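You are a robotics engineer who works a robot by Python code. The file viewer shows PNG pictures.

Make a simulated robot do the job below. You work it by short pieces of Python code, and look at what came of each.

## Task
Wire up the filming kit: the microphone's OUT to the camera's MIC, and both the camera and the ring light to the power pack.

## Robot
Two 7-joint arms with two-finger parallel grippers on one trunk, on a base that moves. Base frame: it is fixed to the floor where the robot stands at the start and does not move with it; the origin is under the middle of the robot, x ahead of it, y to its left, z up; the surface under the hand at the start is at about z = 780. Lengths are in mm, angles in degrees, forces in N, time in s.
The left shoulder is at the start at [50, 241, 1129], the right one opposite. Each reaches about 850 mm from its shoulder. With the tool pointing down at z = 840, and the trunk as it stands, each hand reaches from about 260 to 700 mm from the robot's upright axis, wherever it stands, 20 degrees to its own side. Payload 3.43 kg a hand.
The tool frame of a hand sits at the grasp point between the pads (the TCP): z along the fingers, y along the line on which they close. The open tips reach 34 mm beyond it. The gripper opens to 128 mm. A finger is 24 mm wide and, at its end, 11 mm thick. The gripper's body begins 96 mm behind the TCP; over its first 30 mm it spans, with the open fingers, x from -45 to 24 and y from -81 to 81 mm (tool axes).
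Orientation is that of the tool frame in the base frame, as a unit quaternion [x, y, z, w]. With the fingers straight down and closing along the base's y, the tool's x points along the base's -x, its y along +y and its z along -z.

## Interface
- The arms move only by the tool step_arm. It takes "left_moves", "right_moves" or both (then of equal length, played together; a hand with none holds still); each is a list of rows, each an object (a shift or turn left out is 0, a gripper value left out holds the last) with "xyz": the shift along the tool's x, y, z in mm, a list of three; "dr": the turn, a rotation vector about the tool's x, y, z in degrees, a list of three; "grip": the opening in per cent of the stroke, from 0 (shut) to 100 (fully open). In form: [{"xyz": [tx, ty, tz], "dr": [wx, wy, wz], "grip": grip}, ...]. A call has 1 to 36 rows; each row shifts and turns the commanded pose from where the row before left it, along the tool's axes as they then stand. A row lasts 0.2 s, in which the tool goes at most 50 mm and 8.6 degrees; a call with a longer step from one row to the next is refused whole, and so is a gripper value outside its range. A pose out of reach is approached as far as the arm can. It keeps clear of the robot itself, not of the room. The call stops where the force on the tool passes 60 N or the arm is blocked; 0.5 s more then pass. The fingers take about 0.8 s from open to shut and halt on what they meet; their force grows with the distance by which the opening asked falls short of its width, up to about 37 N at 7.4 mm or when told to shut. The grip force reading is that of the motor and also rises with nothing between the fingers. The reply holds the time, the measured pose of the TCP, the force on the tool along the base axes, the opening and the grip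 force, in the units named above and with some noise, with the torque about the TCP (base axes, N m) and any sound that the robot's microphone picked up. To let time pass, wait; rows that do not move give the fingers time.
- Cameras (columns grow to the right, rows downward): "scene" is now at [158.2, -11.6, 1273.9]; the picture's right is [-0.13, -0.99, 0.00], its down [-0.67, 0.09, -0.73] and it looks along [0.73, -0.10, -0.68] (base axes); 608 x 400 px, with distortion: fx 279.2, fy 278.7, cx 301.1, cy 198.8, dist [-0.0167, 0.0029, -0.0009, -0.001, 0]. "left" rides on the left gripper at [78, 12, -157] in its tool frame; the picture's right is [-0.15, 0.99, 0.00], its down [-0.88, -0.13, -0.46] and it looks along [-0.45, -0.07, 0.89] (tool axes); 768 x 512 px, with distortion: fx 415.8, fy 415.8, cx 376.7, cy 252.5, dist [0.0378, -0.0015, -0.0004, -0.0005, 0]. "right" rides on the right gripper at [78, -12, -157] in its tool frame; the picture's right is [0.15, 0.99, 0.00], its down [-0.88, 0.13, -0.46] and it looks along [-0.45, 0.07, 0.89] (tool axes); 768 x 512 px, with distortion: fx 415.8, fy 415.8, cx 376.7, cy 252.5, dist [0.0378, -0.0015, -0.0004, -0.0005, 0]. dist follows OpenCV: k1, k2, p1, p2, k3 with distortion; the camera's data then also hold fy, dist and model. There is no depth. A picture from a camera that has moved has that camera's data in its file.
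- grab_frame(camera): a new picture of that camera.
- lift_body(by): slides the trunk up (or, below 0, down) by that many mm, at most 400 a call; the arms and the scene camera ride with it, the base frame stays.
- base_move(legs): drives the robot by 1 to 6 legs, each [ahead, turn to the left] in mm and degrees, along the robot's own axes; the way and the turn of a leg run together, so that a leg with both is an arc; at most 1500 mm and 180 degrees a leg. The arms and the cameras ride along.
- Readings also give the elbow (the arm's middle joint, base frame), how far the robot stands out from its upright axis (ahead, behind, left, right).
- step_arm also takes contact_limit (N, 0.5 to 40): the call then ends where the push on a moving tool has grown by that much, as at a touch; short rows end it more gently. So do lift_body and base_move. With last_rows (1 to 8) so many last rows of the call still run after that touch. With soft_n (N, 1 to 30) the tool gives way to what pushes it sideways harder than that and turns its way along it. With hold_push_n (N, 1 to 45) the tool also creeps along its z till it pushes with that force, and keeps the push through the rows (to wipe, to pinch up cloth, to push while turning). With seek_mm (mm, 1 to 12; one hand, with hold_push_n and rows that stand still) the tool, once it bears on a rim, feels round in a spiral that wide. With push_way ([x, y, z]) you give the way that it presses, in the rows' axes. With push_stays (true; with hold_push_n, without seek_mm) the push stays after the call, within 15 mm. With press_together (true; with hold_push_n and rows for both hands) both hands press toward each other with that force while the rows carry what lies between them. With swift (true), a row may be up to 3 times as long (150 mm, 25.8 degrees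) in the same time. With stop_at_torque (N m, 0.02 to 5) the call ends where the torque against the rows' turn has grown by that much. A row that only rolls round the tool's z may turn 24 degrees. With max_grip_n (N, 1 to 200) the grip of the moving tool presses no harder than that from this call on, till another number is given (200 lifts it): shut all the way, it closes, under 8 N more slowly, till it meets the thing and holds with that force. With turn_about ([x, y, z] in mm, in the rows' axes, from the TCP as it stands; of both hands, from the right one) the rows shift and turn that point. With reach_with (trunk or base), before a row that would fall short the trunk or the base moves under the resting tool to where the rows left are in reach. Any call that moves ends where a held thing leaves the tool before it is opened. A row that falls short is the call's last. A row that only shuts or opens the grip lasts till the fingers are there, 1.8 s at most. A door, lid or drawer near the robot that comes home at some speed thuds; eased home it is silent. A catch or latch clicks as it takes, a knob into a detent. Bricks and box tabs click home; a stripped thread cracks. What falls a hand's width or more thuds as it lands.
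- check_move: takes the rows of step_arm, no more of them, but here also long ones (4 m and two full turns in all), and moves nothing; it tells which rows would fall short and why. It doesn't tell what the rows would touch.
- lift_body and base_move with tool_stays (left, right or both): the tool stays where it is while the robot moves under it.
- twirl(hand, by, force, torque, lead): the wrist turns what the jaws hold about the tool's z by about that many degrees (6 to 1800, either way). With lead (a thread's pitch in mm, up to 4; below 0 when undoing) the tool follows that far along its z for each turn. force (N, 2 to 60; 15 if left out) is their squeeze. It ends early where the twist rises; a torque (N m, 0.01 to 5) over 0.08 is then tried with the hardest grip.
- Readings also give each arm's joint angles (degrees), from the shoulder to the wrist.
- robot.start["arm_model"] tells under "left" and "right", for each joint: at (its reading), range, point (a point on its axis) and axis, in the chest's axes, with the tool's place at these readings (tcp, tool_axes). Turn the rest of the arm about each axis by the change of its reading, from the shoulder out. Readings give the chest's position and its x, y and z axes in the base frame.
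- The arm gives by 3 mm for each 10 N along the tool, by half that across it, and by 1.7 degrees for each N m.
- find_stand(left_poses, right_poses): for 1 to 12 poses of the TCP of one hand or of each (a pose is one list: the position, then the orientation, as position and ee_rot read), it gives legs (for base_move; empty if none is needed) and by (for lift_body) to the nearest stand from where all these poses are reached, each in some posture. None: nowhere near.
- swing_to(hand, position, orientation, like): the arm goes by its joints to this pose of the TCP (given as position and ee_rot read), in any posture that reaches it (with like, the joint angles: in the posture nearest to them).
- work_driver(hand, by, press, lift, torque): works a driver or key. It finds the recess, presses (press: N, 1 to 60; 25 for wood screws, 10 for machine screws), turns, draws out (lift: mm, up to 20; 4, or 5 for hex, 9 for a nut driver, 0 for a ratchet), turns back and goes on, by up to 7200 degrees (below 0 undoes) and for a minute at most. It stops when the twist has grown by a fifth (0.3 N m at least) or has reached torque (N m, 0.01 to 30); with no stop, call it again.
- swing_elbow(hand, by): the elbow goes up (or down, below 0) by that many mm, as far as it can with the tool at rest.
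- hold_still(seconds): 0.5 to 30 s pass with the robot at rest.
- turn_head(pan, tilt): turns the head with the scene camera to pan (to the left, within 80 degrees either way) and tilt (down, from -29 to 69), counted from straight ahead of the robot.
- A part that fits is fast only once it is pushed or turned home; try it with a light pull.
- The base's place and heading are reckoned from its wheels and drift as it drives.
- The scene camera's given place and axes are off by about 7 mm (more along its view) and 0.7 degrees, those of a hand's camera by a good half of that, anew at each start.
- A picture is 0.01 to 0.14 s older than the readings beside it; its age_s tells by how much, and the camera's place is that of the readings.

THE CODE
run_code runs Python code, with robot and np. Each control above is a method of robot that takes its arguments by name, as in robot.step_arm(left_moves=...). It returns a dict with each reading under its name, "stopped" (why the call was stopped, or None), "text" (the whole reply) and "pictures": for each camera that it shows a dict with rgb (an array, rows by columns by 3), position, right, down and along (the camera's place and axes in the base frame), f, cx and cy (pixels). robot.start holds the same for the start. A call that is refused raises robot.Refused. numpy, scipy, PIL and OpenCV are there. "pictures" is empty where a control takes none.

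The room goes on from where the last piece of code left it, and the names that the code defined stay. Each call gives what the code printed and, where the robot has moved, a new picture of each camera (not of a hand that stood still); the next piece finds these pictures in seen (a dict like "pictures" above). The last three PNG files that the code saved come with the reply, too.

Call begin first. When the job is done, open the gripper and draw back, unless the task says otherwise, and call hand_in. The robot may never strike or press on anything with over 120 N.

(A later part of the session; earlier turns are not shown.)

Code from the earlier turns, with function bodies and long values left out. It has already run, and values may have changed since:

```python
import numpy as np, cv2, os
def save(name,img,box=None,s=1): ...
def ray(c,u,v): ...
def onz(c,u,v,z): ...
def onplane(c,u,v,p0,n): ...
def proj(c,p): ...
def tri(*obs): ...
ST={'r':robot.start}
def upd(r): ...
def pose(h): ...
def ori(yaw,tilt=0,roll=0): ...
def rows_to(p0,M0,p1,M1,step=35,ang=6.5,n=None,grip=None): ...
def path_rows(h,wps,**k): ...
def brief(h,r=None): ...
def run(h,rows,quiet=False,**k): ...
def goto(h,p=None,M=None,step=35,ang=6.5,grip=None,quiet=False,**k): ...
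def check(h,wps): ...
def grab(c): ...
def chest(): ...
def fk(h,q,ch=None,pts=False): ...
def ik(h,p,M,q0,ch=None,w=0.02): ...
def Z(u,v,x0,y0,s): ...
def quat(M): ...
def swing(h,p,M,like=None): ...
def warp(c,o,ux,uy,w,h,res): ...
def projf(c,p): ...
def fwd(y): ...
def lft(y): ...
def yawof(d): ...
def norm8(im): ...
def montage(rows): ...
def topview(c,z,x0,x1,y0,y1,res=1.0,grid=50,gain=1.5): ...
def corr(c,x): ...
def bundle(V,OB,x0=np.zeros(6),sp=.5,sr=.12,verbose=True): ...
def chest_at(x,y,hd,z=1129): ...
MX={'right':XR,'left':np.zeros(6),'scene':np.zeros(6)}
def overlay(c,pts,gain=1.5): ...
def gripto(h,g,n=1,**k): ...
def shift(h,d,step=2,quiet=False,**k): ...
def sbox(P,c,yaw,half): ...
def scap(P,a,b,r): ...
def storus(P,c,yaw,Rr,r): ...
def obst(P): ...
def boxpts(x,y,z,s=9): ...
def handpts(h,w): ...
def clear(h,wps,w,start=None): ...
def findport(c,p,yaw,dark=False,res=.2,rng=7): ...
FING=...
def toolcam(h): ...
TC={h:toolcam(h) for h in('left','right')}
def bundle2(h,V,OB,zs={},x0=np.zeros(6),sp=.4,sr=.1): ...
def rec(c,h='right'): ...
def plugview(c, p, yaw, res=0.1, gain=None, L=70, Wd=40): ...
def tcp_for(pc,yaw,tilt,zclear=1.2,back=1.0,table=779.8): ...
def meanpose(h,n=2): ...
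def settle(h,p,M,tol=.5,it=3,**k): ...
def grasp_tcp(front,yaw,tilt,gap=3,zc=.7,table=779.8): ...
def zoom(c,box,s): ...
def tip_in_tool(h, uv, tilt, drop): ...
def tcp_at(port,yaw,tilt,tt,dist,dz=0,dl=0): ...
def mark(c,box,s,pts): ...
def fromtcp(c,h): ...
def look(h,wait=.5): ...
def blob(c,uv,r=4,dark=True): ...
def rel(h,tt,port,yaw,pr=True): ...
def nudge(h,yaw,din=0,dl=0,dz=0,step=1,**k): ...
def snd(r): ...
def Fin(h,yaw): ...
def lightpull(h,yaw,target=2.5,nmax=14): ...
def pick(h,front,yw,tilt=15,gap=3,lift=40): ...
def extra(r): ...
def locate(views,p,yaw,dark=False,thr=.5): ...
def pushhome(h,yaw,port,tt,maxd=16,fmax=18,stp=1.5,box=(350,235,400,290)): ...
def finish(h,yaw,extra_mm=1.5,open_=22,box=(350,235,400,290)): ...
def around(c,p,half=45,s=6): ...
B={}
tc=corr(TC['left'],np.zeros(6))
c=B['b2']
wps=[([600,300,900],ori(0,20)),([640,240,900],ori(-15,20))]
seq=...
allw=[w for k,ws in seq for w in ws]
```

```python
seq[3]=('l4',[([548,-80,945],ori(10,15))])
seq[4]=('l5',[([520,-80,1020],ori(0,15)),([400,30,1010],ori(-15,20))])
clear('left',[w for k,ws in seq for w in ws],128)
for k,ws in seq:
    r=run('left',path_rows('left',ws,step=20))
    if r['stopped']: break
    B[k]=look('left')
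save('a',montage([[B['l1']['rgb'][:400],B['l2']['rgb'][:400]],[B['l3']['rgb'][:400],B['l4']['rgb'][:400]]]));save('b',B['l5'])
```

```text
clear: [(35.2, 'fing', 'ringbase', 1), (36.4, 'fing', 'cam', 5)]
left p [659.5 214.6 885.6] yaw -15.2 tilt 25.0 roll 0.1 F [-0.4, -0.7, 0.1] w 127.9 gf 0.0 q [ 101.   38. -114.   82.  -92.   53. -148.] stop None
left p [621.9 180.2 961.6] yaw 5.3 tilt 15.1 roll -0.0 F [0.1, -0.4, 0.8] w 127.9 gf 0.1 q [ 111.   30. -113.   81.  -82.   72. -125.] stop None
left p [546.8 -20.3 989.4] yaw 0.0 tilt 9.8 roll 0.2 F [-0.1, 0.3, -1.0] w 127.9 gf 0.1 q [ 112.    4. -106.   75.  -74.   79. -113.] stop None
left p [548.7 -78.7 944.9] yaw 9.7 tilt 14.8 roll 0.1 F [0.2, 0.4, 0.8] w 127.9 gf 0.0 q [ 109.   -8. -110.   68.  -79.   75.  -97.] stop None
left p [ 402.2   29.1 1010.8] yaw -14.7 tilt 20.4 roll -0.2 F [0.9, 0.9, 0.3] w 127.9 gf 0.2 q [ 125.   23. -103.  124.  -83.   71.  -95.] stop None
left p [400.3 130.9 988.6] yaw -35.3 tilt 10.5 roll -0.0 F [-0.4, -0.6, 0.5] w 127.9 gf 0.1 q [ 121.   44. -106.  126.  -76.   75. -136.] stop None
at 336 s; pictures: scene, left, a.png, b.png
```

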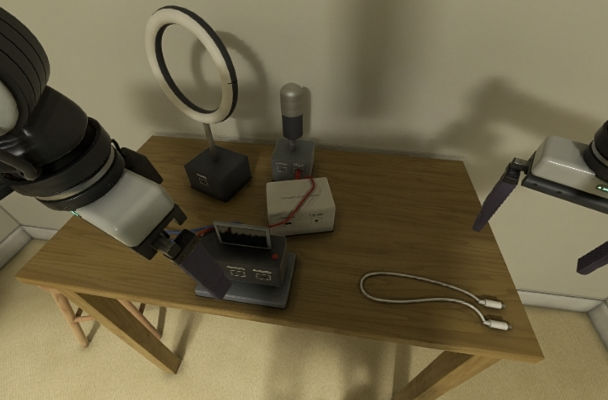

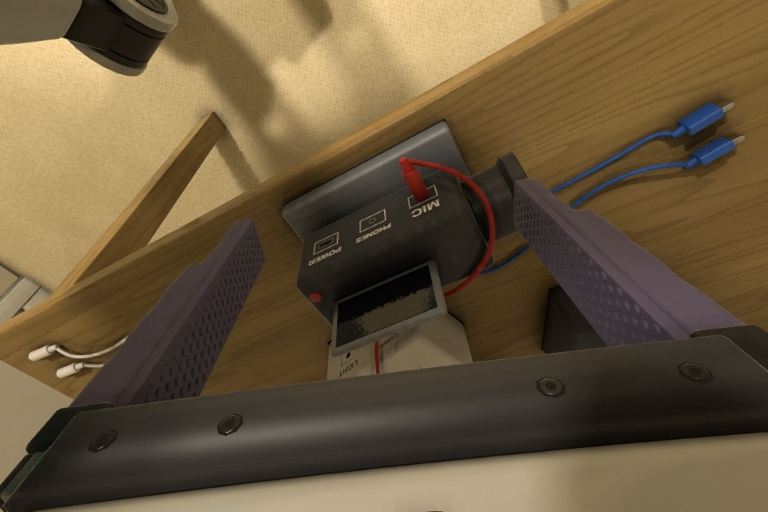

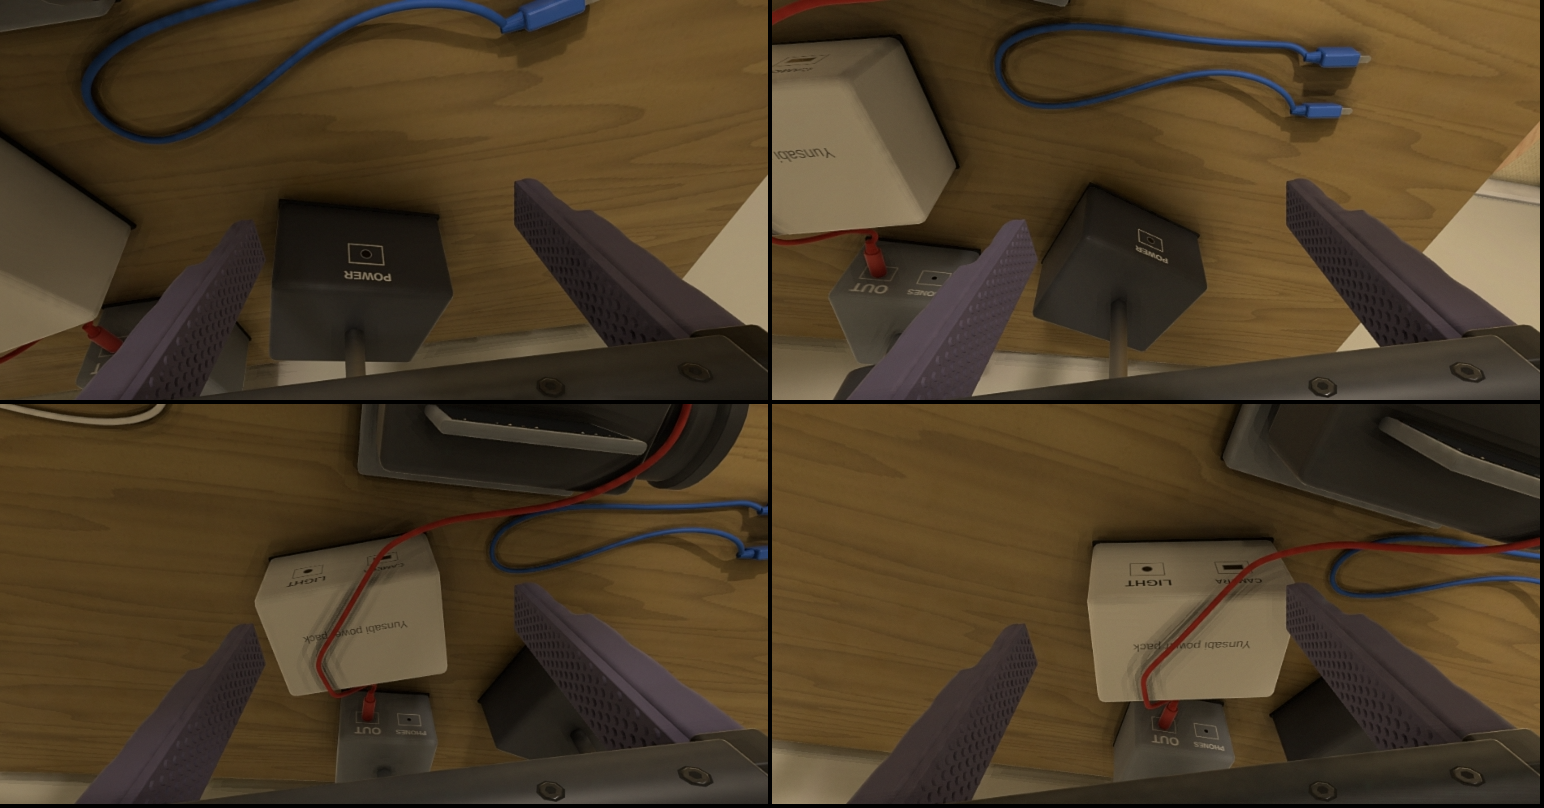

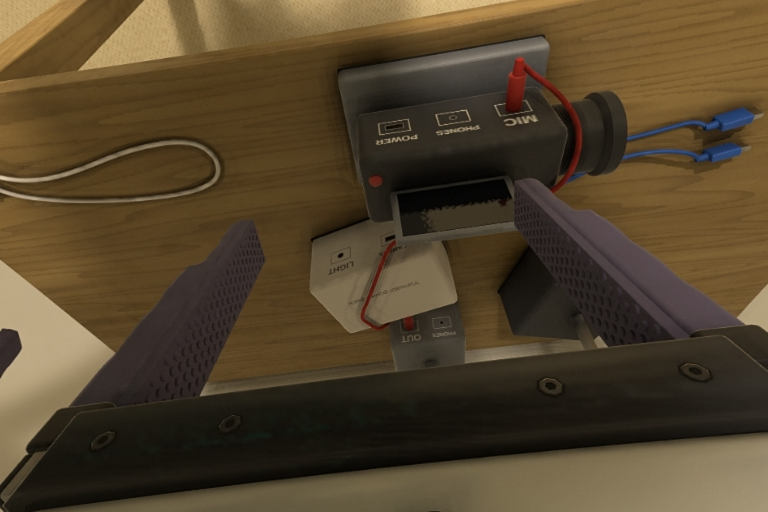

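```python
OL={
'rP':{'l1':(366,254),'l2':(379,240)},
'nP':{'l2':(162,278),'l3':(408.5,315.5),'l4':(435,327),'l5':(442,323)},
'pL':{'l3':(308,167),'l4':(375,165),'l5':(340.5,255),'l6':(348,355)},
'pC':{'l2':(31,59),'l3':(381,153),'l4':(460,163)},
'cPW':{'l5':(394.5,127),'l6':(326,243)},
'cPH':{'l5':(453,117.5),'l6':(372.5,220.5)},
'dot':{'l5':(376,181.5),'l6':(316,297.5)},
'bltipA':{'b1':(408.0,0),'b2':(402.5,163)},
}
del OL['bltipA']
LV={k:fromtcp(B[k],'left') for k in B}   # MX left is zero here: nominal cameras
for k,o in OL.items():
    if k=='dot':continue
    p,e=tri(*[(LV[v],*uv) for v,uv in o.items()])
    yaw={'r':-32,'n':-15.8,'p':1.8,'c':-15.3}[k[0]]
    for v in o:
        q0=onplane(LV[v],*o[v],p,fwd(yaw));uv,q,s=findport(LV[v],q0,yaw,dark=k[0]=='p',rng=3)
        print(k,v,uv-o[v],round(s,2),end=' | ')
        if s>.45 and np.linalg.norm(uv-o[v])<2.5: o[v]=uv
print()
XL,PL=bundle2('left',LV,OL,zs={'pL':826,'pC':826,'nP':826,'cPW':846,'cPH':846,'rP':826},sp=.9,sr=.2)
MX['left']=XL
for k in B: B[k]=fromtcp(B[k],'left')
save('a',montage([[topview(B['b1'],788.5,585,665,280,360,.14,10),topview(B['l2'],788.5,585,665,280,360,.14,10)],[topview(B['b2'],788.5,585,665,280,360,.14,10),topview(B['b0'],788.5,585,665,280,360,.14,10)]]))
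save('b',montage([[topview(B['l3'],865,500,720,-130,130,.45,20),topview(B['l4'],865,500,720,-130,130,.45,20)]]))
```

```text
rP l1 [-0.3 -0.3] 0.74 | rP l2 [-0.8 -0. ] 0.66 | nP l2 [ 0.1 -0.2] 0.63 | nP l3 [ 0.2 -0.3] 0.7 | nP l4 [-1.3 -0.2] 0.7 | nP l5 [-0.8 -0.8] 0.67 | pL l3 [-0.5 -0. ] 0.45 | pL l4 [-0.3 -0.3] 0.5 | pL l5 [-0.2  0.1] 0.51 | pL l6 [ 0. -0.] 0.37 | pC l2 [-2.   0.9] 0.18 | pC l3 [0.8 1. ] 0.36 | pC l4 [ 0.6 -0. ] 0.36 | cPW l5 [-0.9 -0.6] 0.72 | cPW l6 [-0.6 -0.1] 0.76 | cPH l5 [-0.4 -0.4] 0.77 | cPH l6 [-0.4 -0.2] 0.78 | 
mount [-4.44, -1.66, -3.09, 0.01, 0.13, 0.14] sd [1.03, 0.94, 1.05, 0.23, 0.24, 0.2] rms 0.4702733454496971
rP [727.7 177.1 825.5]
nP [755.  -15.  825.6]
pL [575.4 -77.5 825.9]
pC [574.2 -18.4 824.4]
cPW [443.1  32.7 846. ]
cPH [454.5  76.2 845.8]
dot [457.   10.  885.1]
[array([ 0.3, -1. ]), array([ 0.7, -0.9]), array([-1. , -0.2]), array([-0.9,  0.9])]
at 336 s; pictures: a.png, b.png
```

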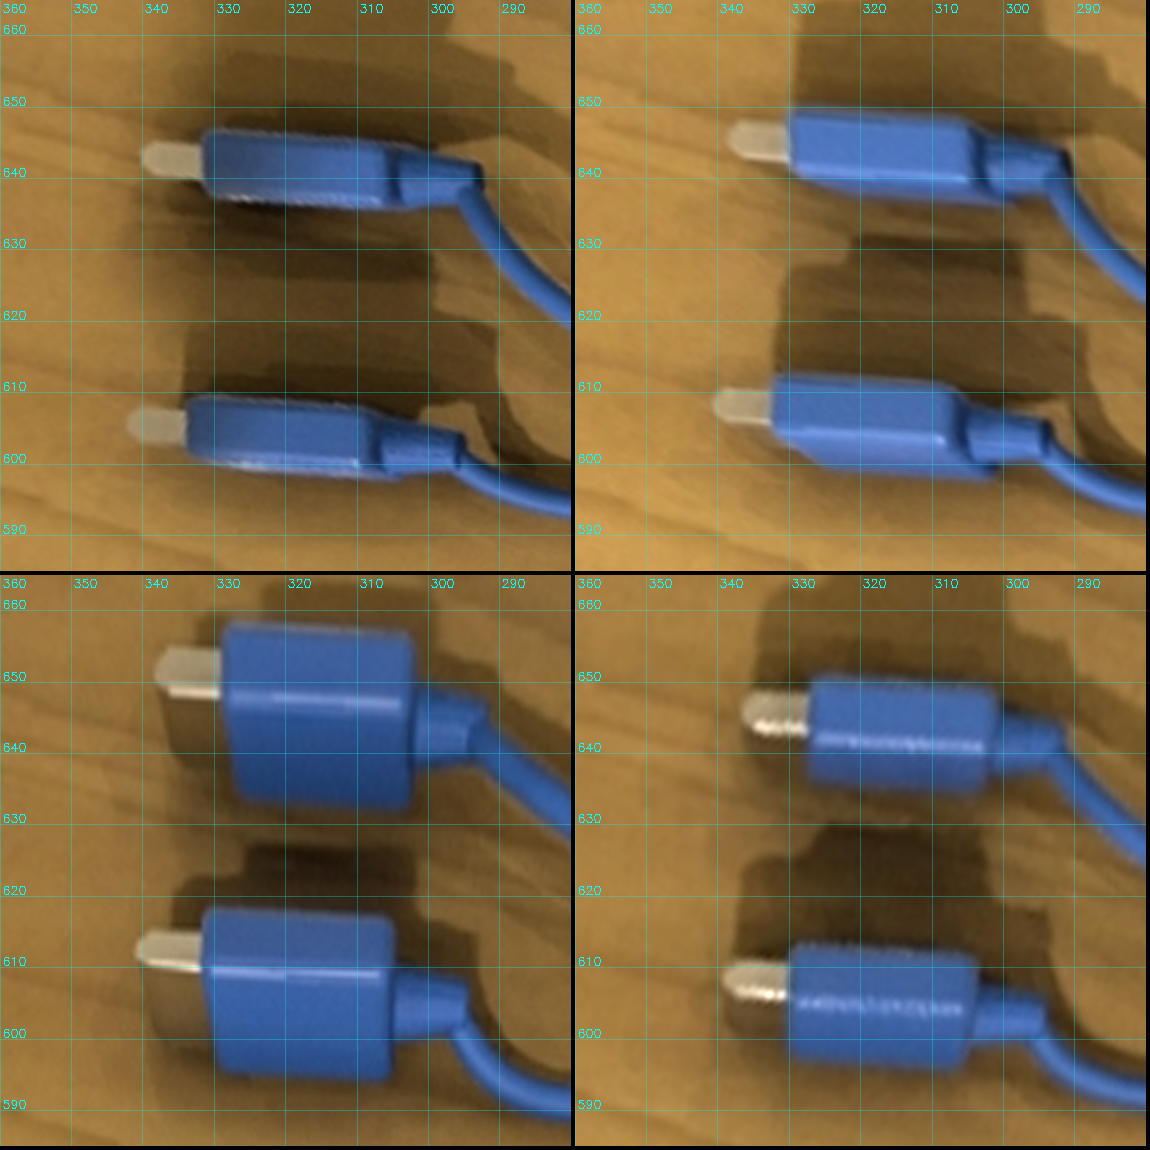

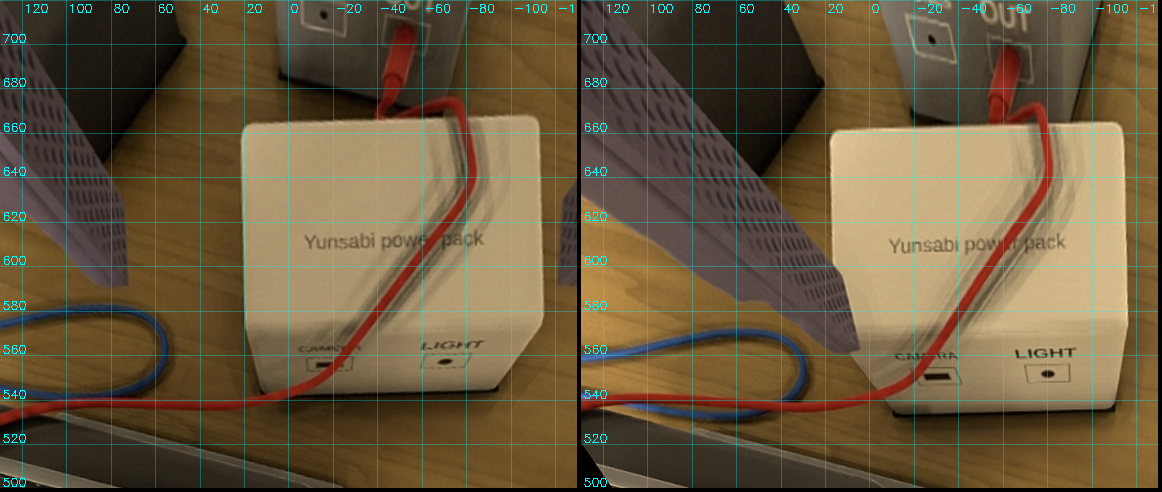

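```python
Mt=ori(86.5,0);ct=np.array([622.7,316.,826.])
wps=[([450,250,1000],ori(10,5)),([590,320,920],ori(70,0)),(ct+[0,0,30],Mt)]
clear('left',wps,0);check('left',wps)
run('left',path_rows('left',wps,step=22,grip=0))
B['t0']=c=look('left');p,M=c['tcp']
save('a',topview(c,796.5,585,665,280,360,.1,10))
```

```text
clear: []
every row is in reach
left p [621.7 317.2 855.9] yaw 86.6 tilt 0.2 roll 0.3 F [-0.6, 0.6, 0.1] w 0.0 gf 28.3 q [  99.   34. -119.   59.  -71.   74.  -73.] stop None
at 342 s; pictures: scene, left, a.png
```

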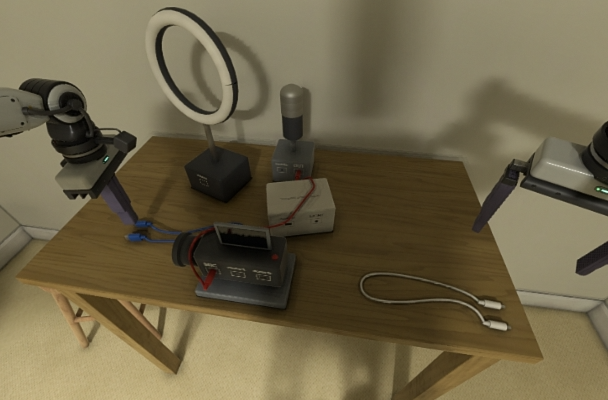

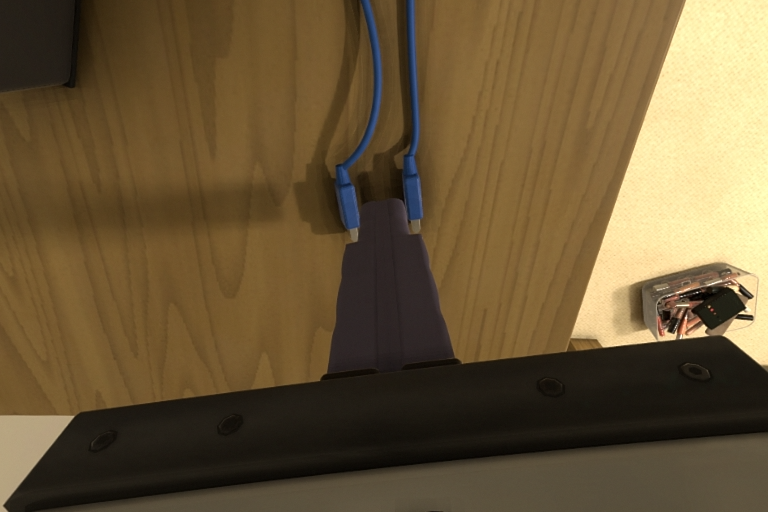

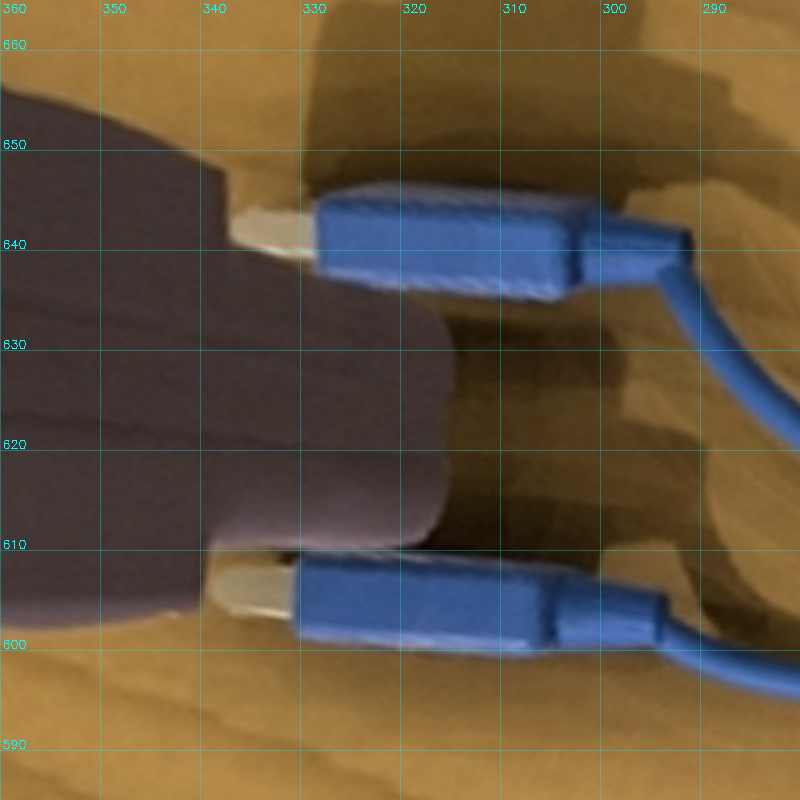

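```python
r=shift('left',[.7,-.7,-31],2,contact_limit=2.5)
B['t1']=look('left')
if not r['stopped']:
    run('left',[{'grip':g} for g in(3,6,9,12,15,18,21,24)]+[{},{}])
B['t2']=look('left')
shift('left',[0,0,35],6)
gripto('left',70,1)
B['t3']=look('left')
save('a',montage([[zoom(B[k],(300,150,470,290),4) for k in('t1','t2')]]))
save('b',topview(B['t3'],789.5,570,680,270,370,.12,10))
```

```text
left p [622.9 313.7 825.9] yaw 86.4 tilt 0.3 roll 0.2 F [-0.5, 0.8, 0.7] w 0.0 gf 28.5 q [  95.   33. -119.   57.  -72.   71.  -73.] stop None
left p [622.4 314.4 826.7] yaw 86.4 tilt 0.3 roll 0.2 F [0.7, -0.1, 0.7] w 31.0 gf 0.0 q [  95.   33. -119.   57.  -72.   71.  -73.] stop None
left p [622.3 314.1 861.6] yaw 86.4 tilt 0.2 roll 0.1 F [0.2, -0.1, 0.6] w 31.0 gf 0.1 q [  99.   34. -119.   59.  -71.   74.  -73.] stop None
left p [622.4 314.3 861.5] yaw 86.4 tilt 0.3 roll 0.2 F [0.1, 0.6, 0.7] w 89.6 gf 0.0 q [  99.   34. -119.   59.  -71.   74.  -73.] stop None
at 352 s; pictures: scene, left, a.png, b.png
```

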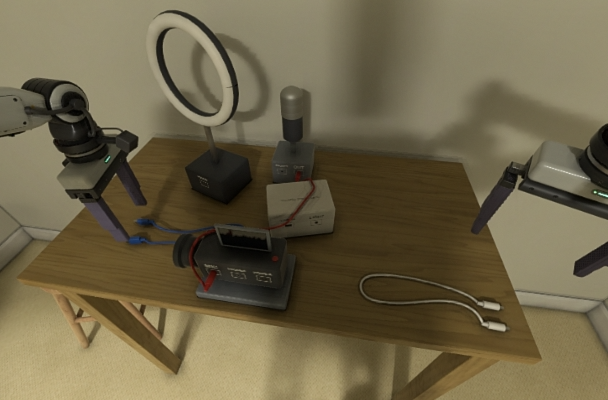

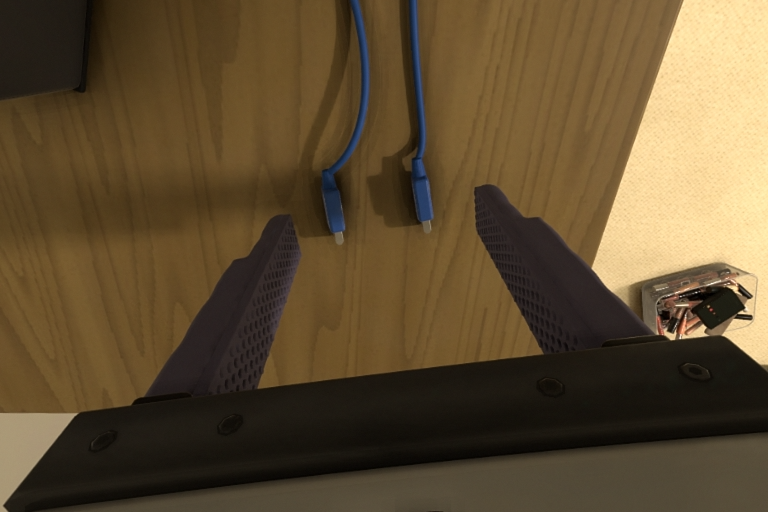

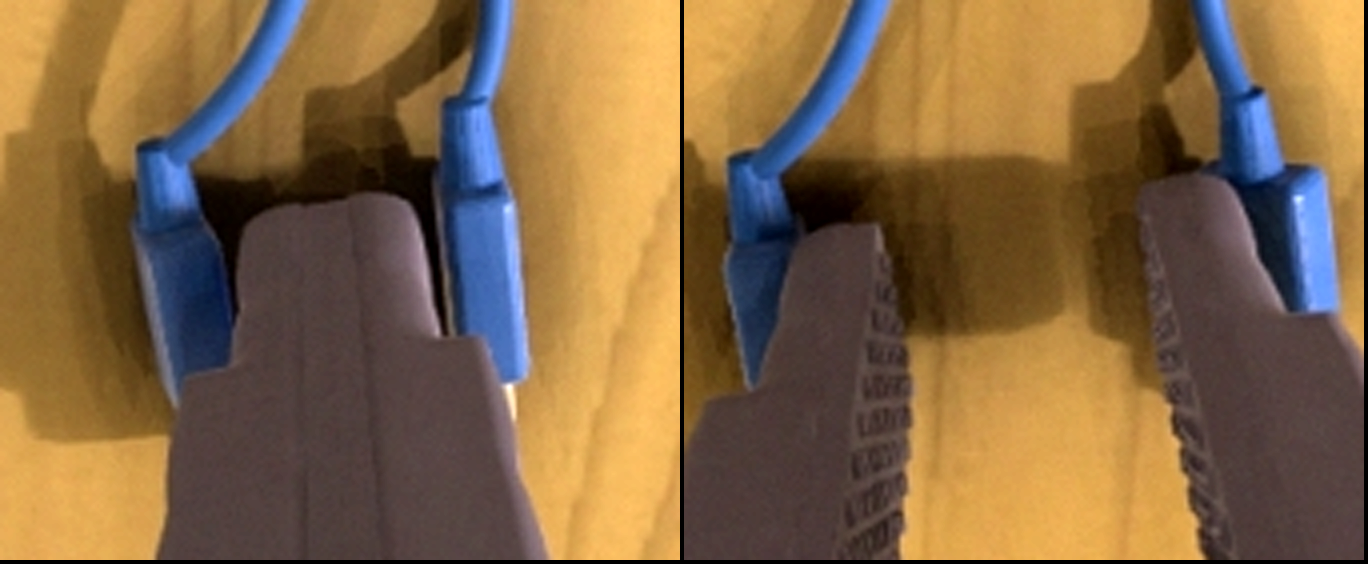

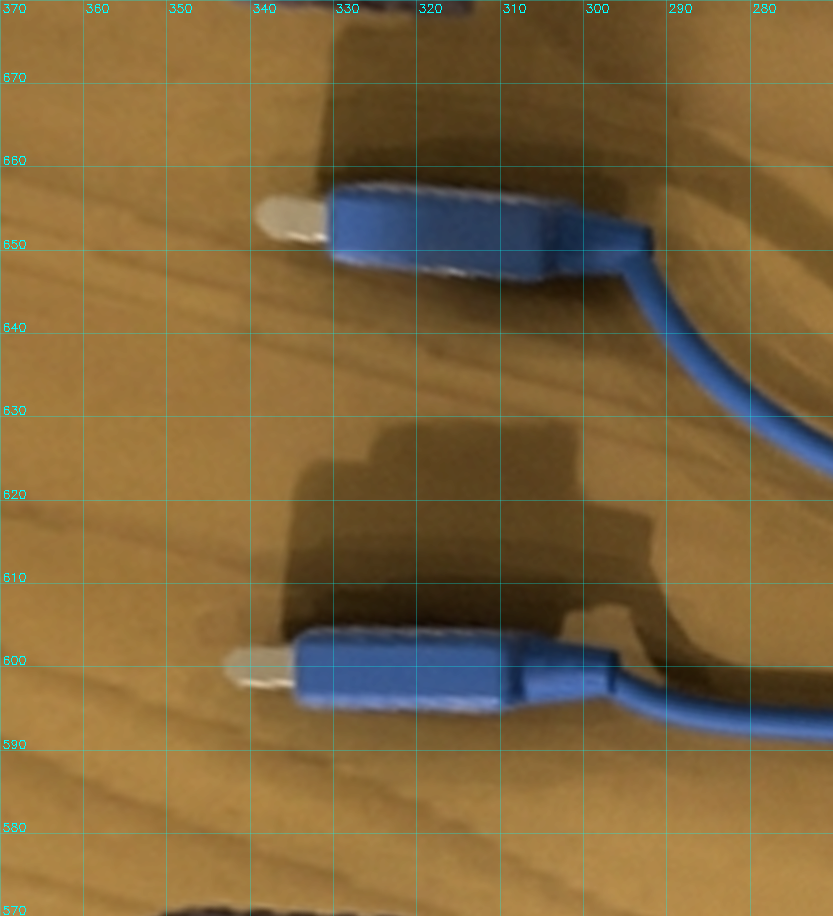

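```python
ya=89.;ca=np.array([599.5,319.,788.2])
Ma=ori(ya,0);pa=ca.copy();pa[2]=780+4+34
goto('left',pa+[0,0,35],Ma,step=10,grip=20)
r=goto('left',pa,Ma,step=2.5,contact_limit=2.5)
B['u0']=look('left')
gripto('left',0,3,max_grip_n=20)
B['u1']=look('left')
def about(p,M,c,M2): return c+M2@M.T@(p-c)
dest=ca+[0,25,22]
wps=[(pa+(dest-ca),Ma)]+[(about(pa,Ma,ca,ori(ya,0,-a))+(dest-ca),ori(ya,0,-a)) for a in(18,36,55)]
clear('left',wps+[(wps[-1][0]-[0,0,15],wps[-1][1])],10);check('left',wps)
save('a',montage([[zoom(B[k],(300,150,470,290),4) for k in('u0','u1')]]))
```

```text
left p [600.2 319.4 852.3] yaw 89.2 tilt 0.0 roll 0.0 F [0.7, -0.1, 0.0] w 25.5 gf 0.1 q [ 100.   38. -120.   67.  -73.   72.  -67.] stop None
left p [599.8 318.  818.7] yaw 89.2 tilt 0.0 roll 0.0 F [0.4, -0.5, -0.5] w 25.5 gf 0.1 q [  96.   38. -120.   66.  -74.   68.  -67.] stop None
left p [599.7 318.  818.8] yaw 89.2 tilt 0.0 roll 0.0 F [0.7, -0.6, -0.6] w 8.1 gf 27.6 q [  96.   38. -120.   66.  -74.   68.  -67.] stop None
clear: [(-0.3, 'fing', 'table', 4), (21.0, 'body', 'table', 4)]
every row is in reach
at 359 s; pictures: scene, left, a.png
```

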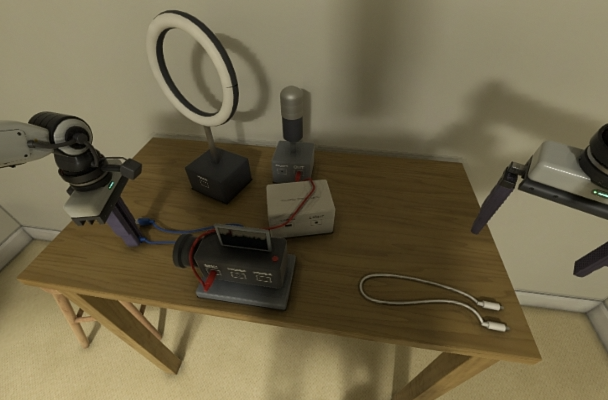

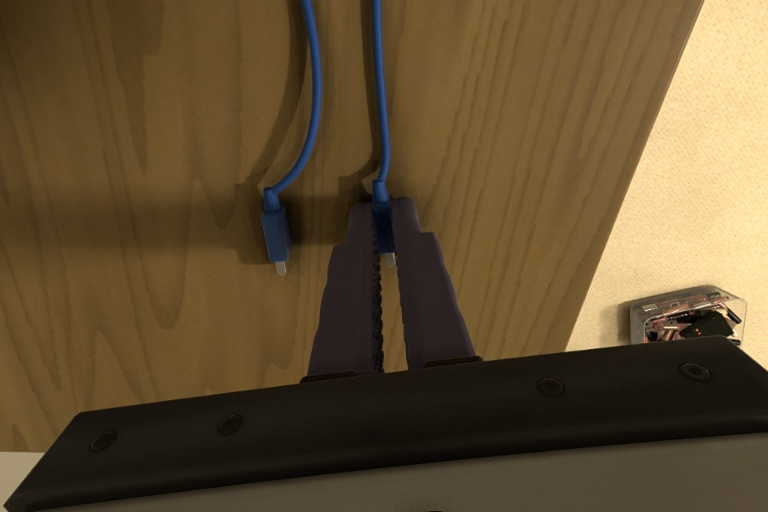

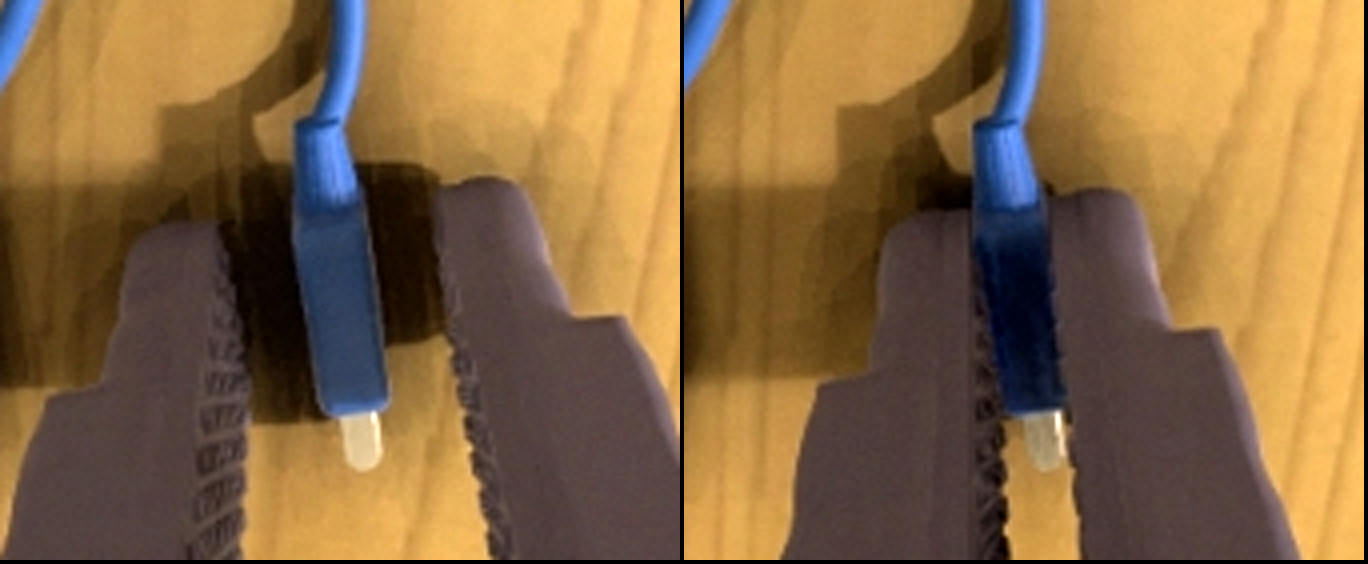

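```python
wps=[(pa+(dest-ca),Ma)]+[(about(pa,Ma,ca,ori(ya,0,-a))+(dest-ca),ori(ya,0,-a)) for a in(19,38,57)]
r=run('left',path_rows('left',wps,step=6,ang=4),contact_limit=3)
if not r['stopped']:
    r=shift('left',[0,0,-22],1,contact_limit=2.5)
    shift('left',[0,0,2.5],1)
B['u2']=look('left');Sx=look('scene',0)
save('a',Sx,(0,140,240,320),5)
```

```text
left p [599.9 318.  818.8] yaw 89.2 tilt 0.0 roll -0.2 F [1.2, 0.4, 1.0] w 8.1 gf 27.5 q [  91.   40. -109.   66.  -81.   74.  -66.] stop stopped in row 1 (left hand): the force on the tool changed by as much as was asked; the commanded pose now lies on the row's line, as far along as the tool got
at 361 s; pictures: scene, a.png
```

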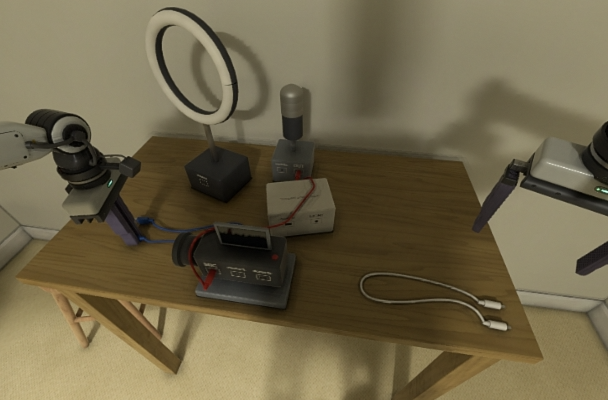

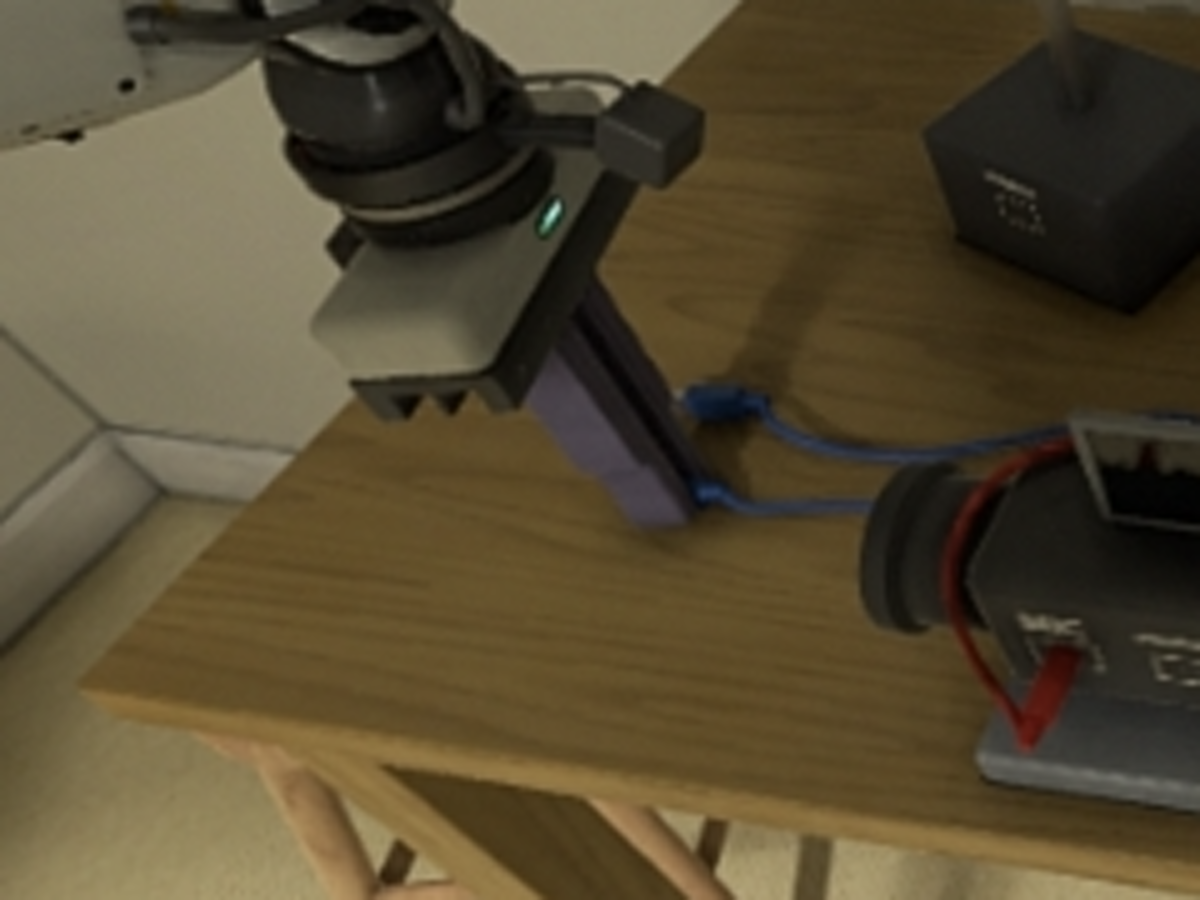

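```python
shift('left',[0,0,12],4)
r=run('left',path_rows('left',wps,step=6,ang=4),contact_limit=4)
if not r['stopped']:
    r=shift('left',[0,0,-22],1,contact_limit=2.5)
    shift('left',[0,0,2.5],1)
B['u2']=look('left');Sx=look('scene',0)
save('a',Sx,(0,140,240,320),5)
```

```text
left p [599.5 320.1 831.6] yaw 89.1 tilt -0.0 roll 0.2 F [-0.2, 0.3, -0.8] w 8.1 gf 27.5 q [  92.   40. -109.   67.  -81.   75.  -66.] stop None
left p [576.2 342.7 826.2] yaw 89.3 tilt -0.9 roll -57.2 F [-0.1, -0.4, -0.6] w 8.1 gf 27.3 q [   1.   49.  -14.  114. -163.   46.  -52.] stop None
left p [573.6 343.8 811.2] yaw 89.4 tilt -0.8 roll -57.3 F [-1.2, 0.2, 0.9] w 8.1 gf 27.2 q [  -1.   45.  -12.  112. -164.   45.  -56.] stop stopped in row 18 (left hand): the force on the tool changed by as much as was asked; the commanded pose now lies on the row's line, as far along as the tool got
left p [573.9 343.2 814.8] yaw 89.3 tilt -0.9 roll -57.2 F [0.9, 0.7, -0.7] w 8.1 gf 27.6 q [  -0.   45.  -12.  112. -163.   46.  -56.] stop None
at 373 s; pictures: scene, left, a.png
```

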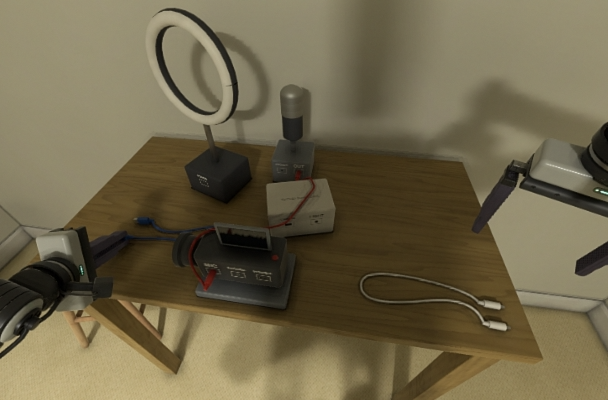

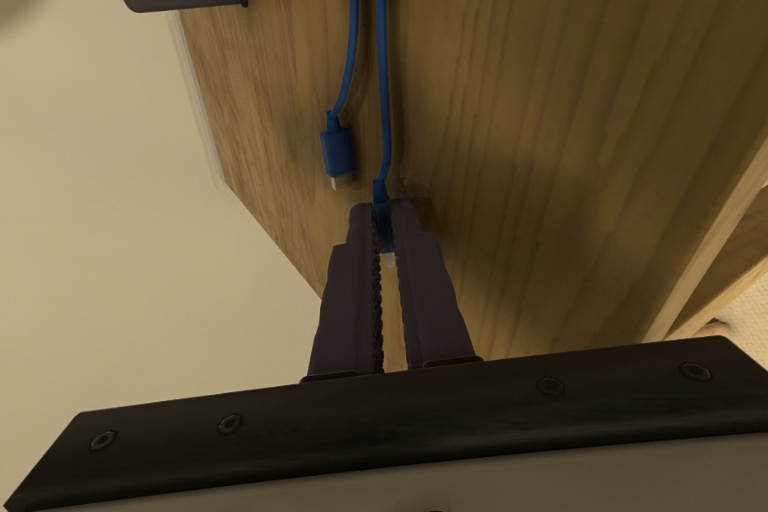

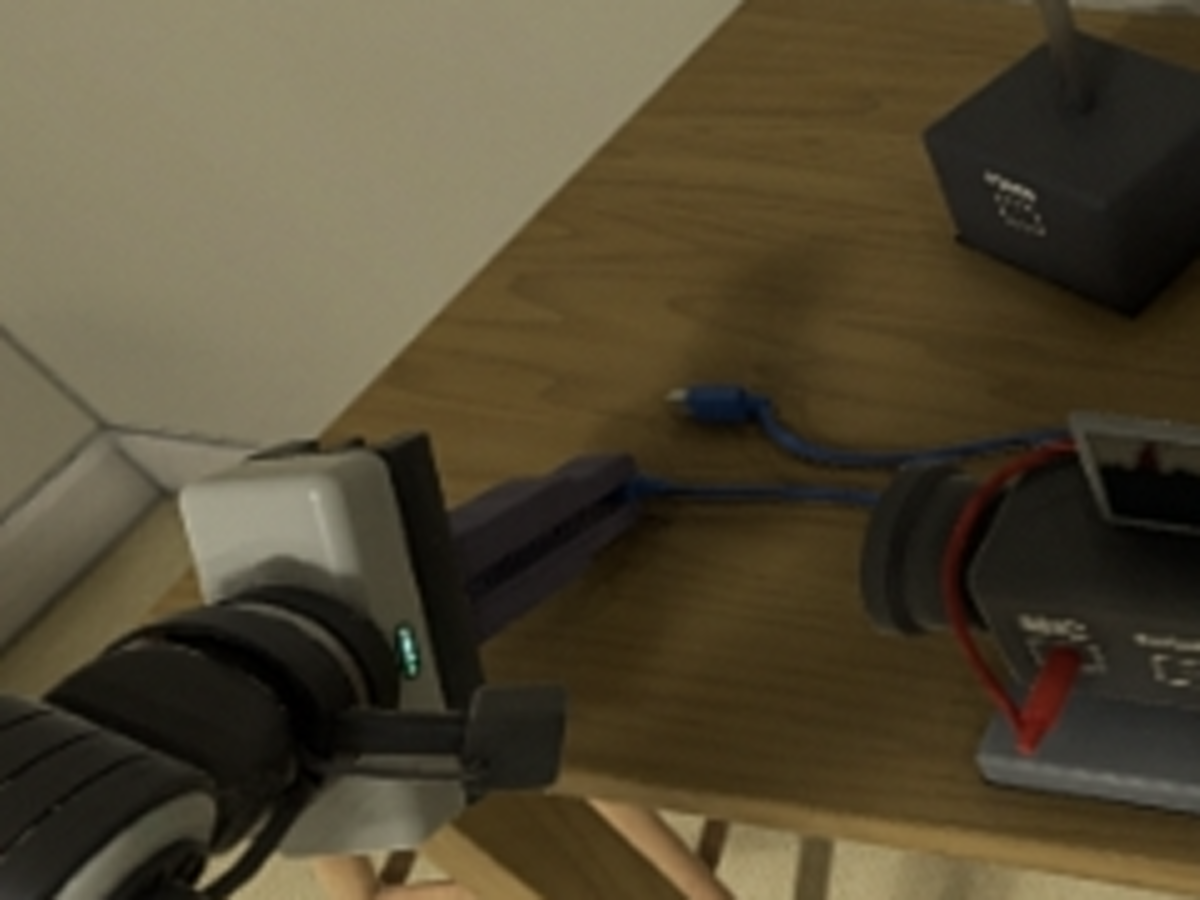

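```python
print(ST['r']['left_elbow'])
gripto('left',11,2)
B['u3']=look('left')
p,M=pose('left')
shift('left',-22*M[:,2]+[0,0,-3],1.5)
B['u4']=look('left')
shift('left',[0,0,40],5)
gripto('left',40,1)
B['u5']=look('left')
save('a',montage([[zoom(B[k],(310,130,500,290),3) for k in('u3','u4')],[zoom(B['u5'],(310,130,500,290),3)]]))
```

```text
[98.0, 458.3, 920.4]
left p [574.3 344.3 813.5] yaw 89.4 tilt -0.8 roll -57.3 F [0.0, -0.1, 1.2] w 14.0 gf 0.2 q [  -0.   45.  -12.  112. -163.   46.  -56.] stop None
left p [554.7 344.9 823.9] yaw 89.4 tilt -0.8 roll -57.3 F [-0.2, -0.3, -0.2] w 14.1 gf 0.0 q [  -5.   47.   -9.  117. -163.   47.  -55.] stop None
left p [554.2 344.6 863.4] yaw 89.4 tilt -0.8 roll -57.3 F [0.2, 0.8, 0.2] w 14.1 gf 0.0 q [  -3.   50.   -7.  121. -159.   52.  -54.] stop None
left p [554.3 344.6 863.4] yaw 89.4 tilt -0.8 roll -57.3 F [0.5, 0.2, -0.7] w 50.7 gf 0.0 q [  -3.   50.   -7.  121. -159.   52.  -54.] stop None
at 382 s; pictures: scene, left, a.png
```

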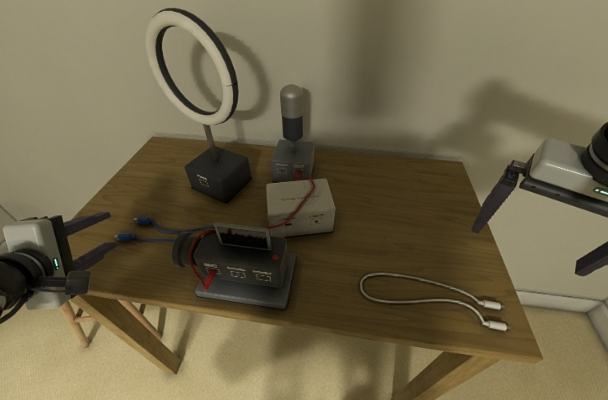

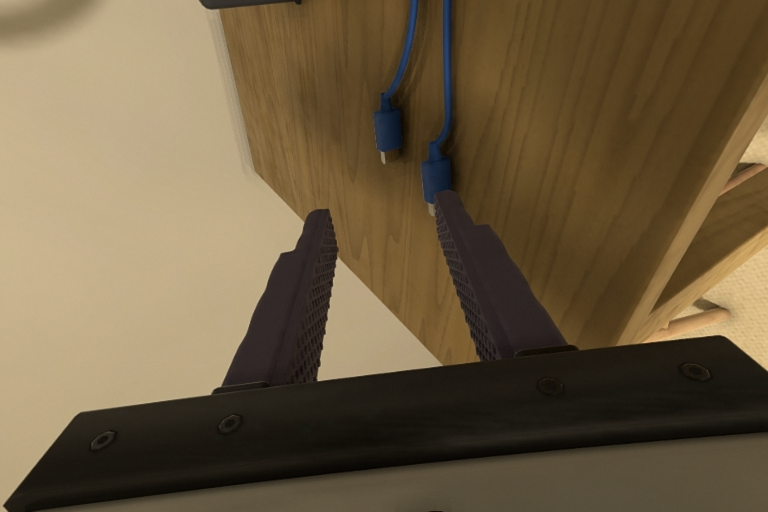

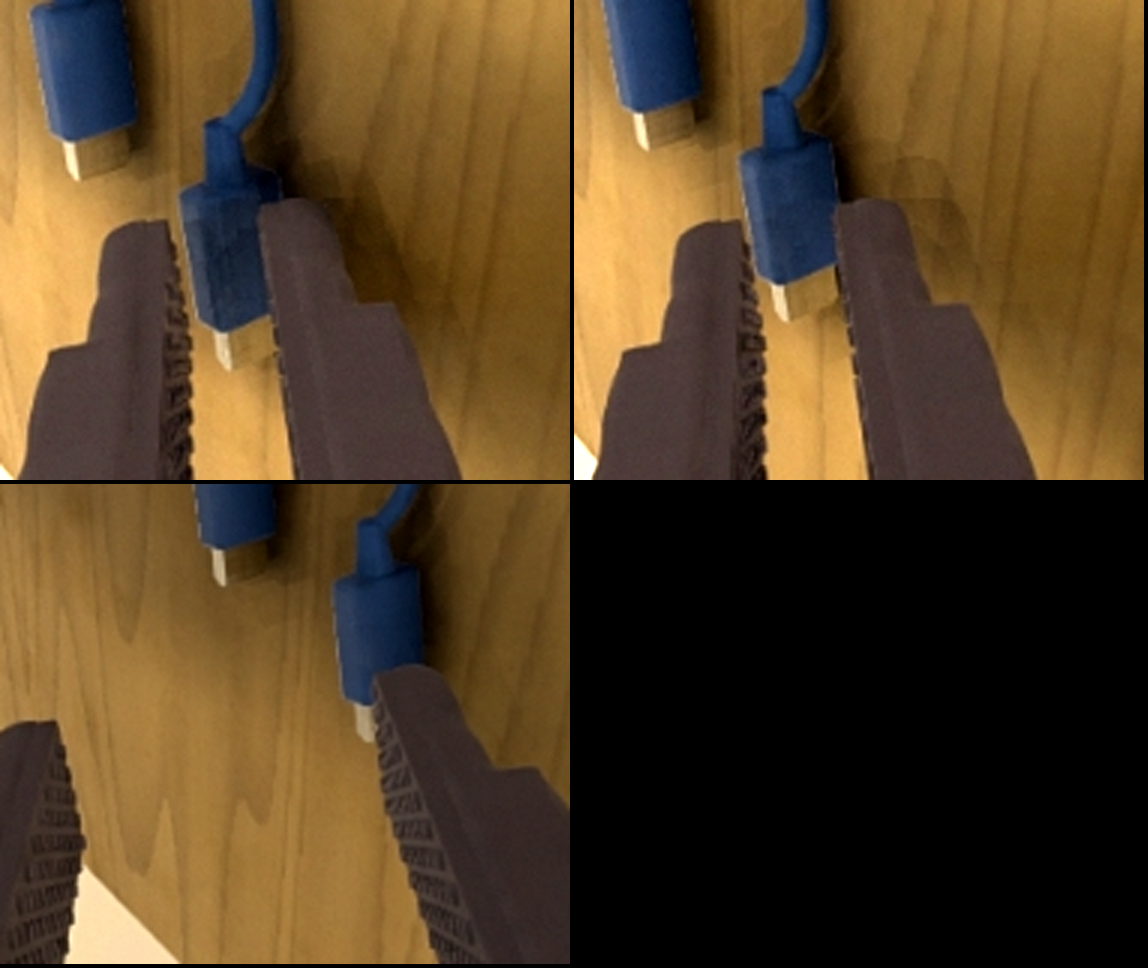

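```python
wps=[([575,360,920],ori(89,0,-30)),([602,365,900],ori(89,0,0))]
clear('left',wps,50);check('left',wps)
run('left',path_rows('left',wps,step=15,ang=4));print(ST['r']['left_elbow'])
B['v0']=look('left')
save('a',topview(B['v0'],788.2,570,680,290,390,.12,10))
```

```text
clear: []
every row is in reach
left p [604.1 364.2 900. ] yaw 88.9 tilt 0.2 roll 0.1 F [0.1, 0.7, -0.2] w 50.7 gf 0.2 q [  67.   37.  -43.   64. -122.  109.  -77.] stop None
[319.9, 417.9, 1051.9]
at 386 s; pictures: scene, left, a.png
```

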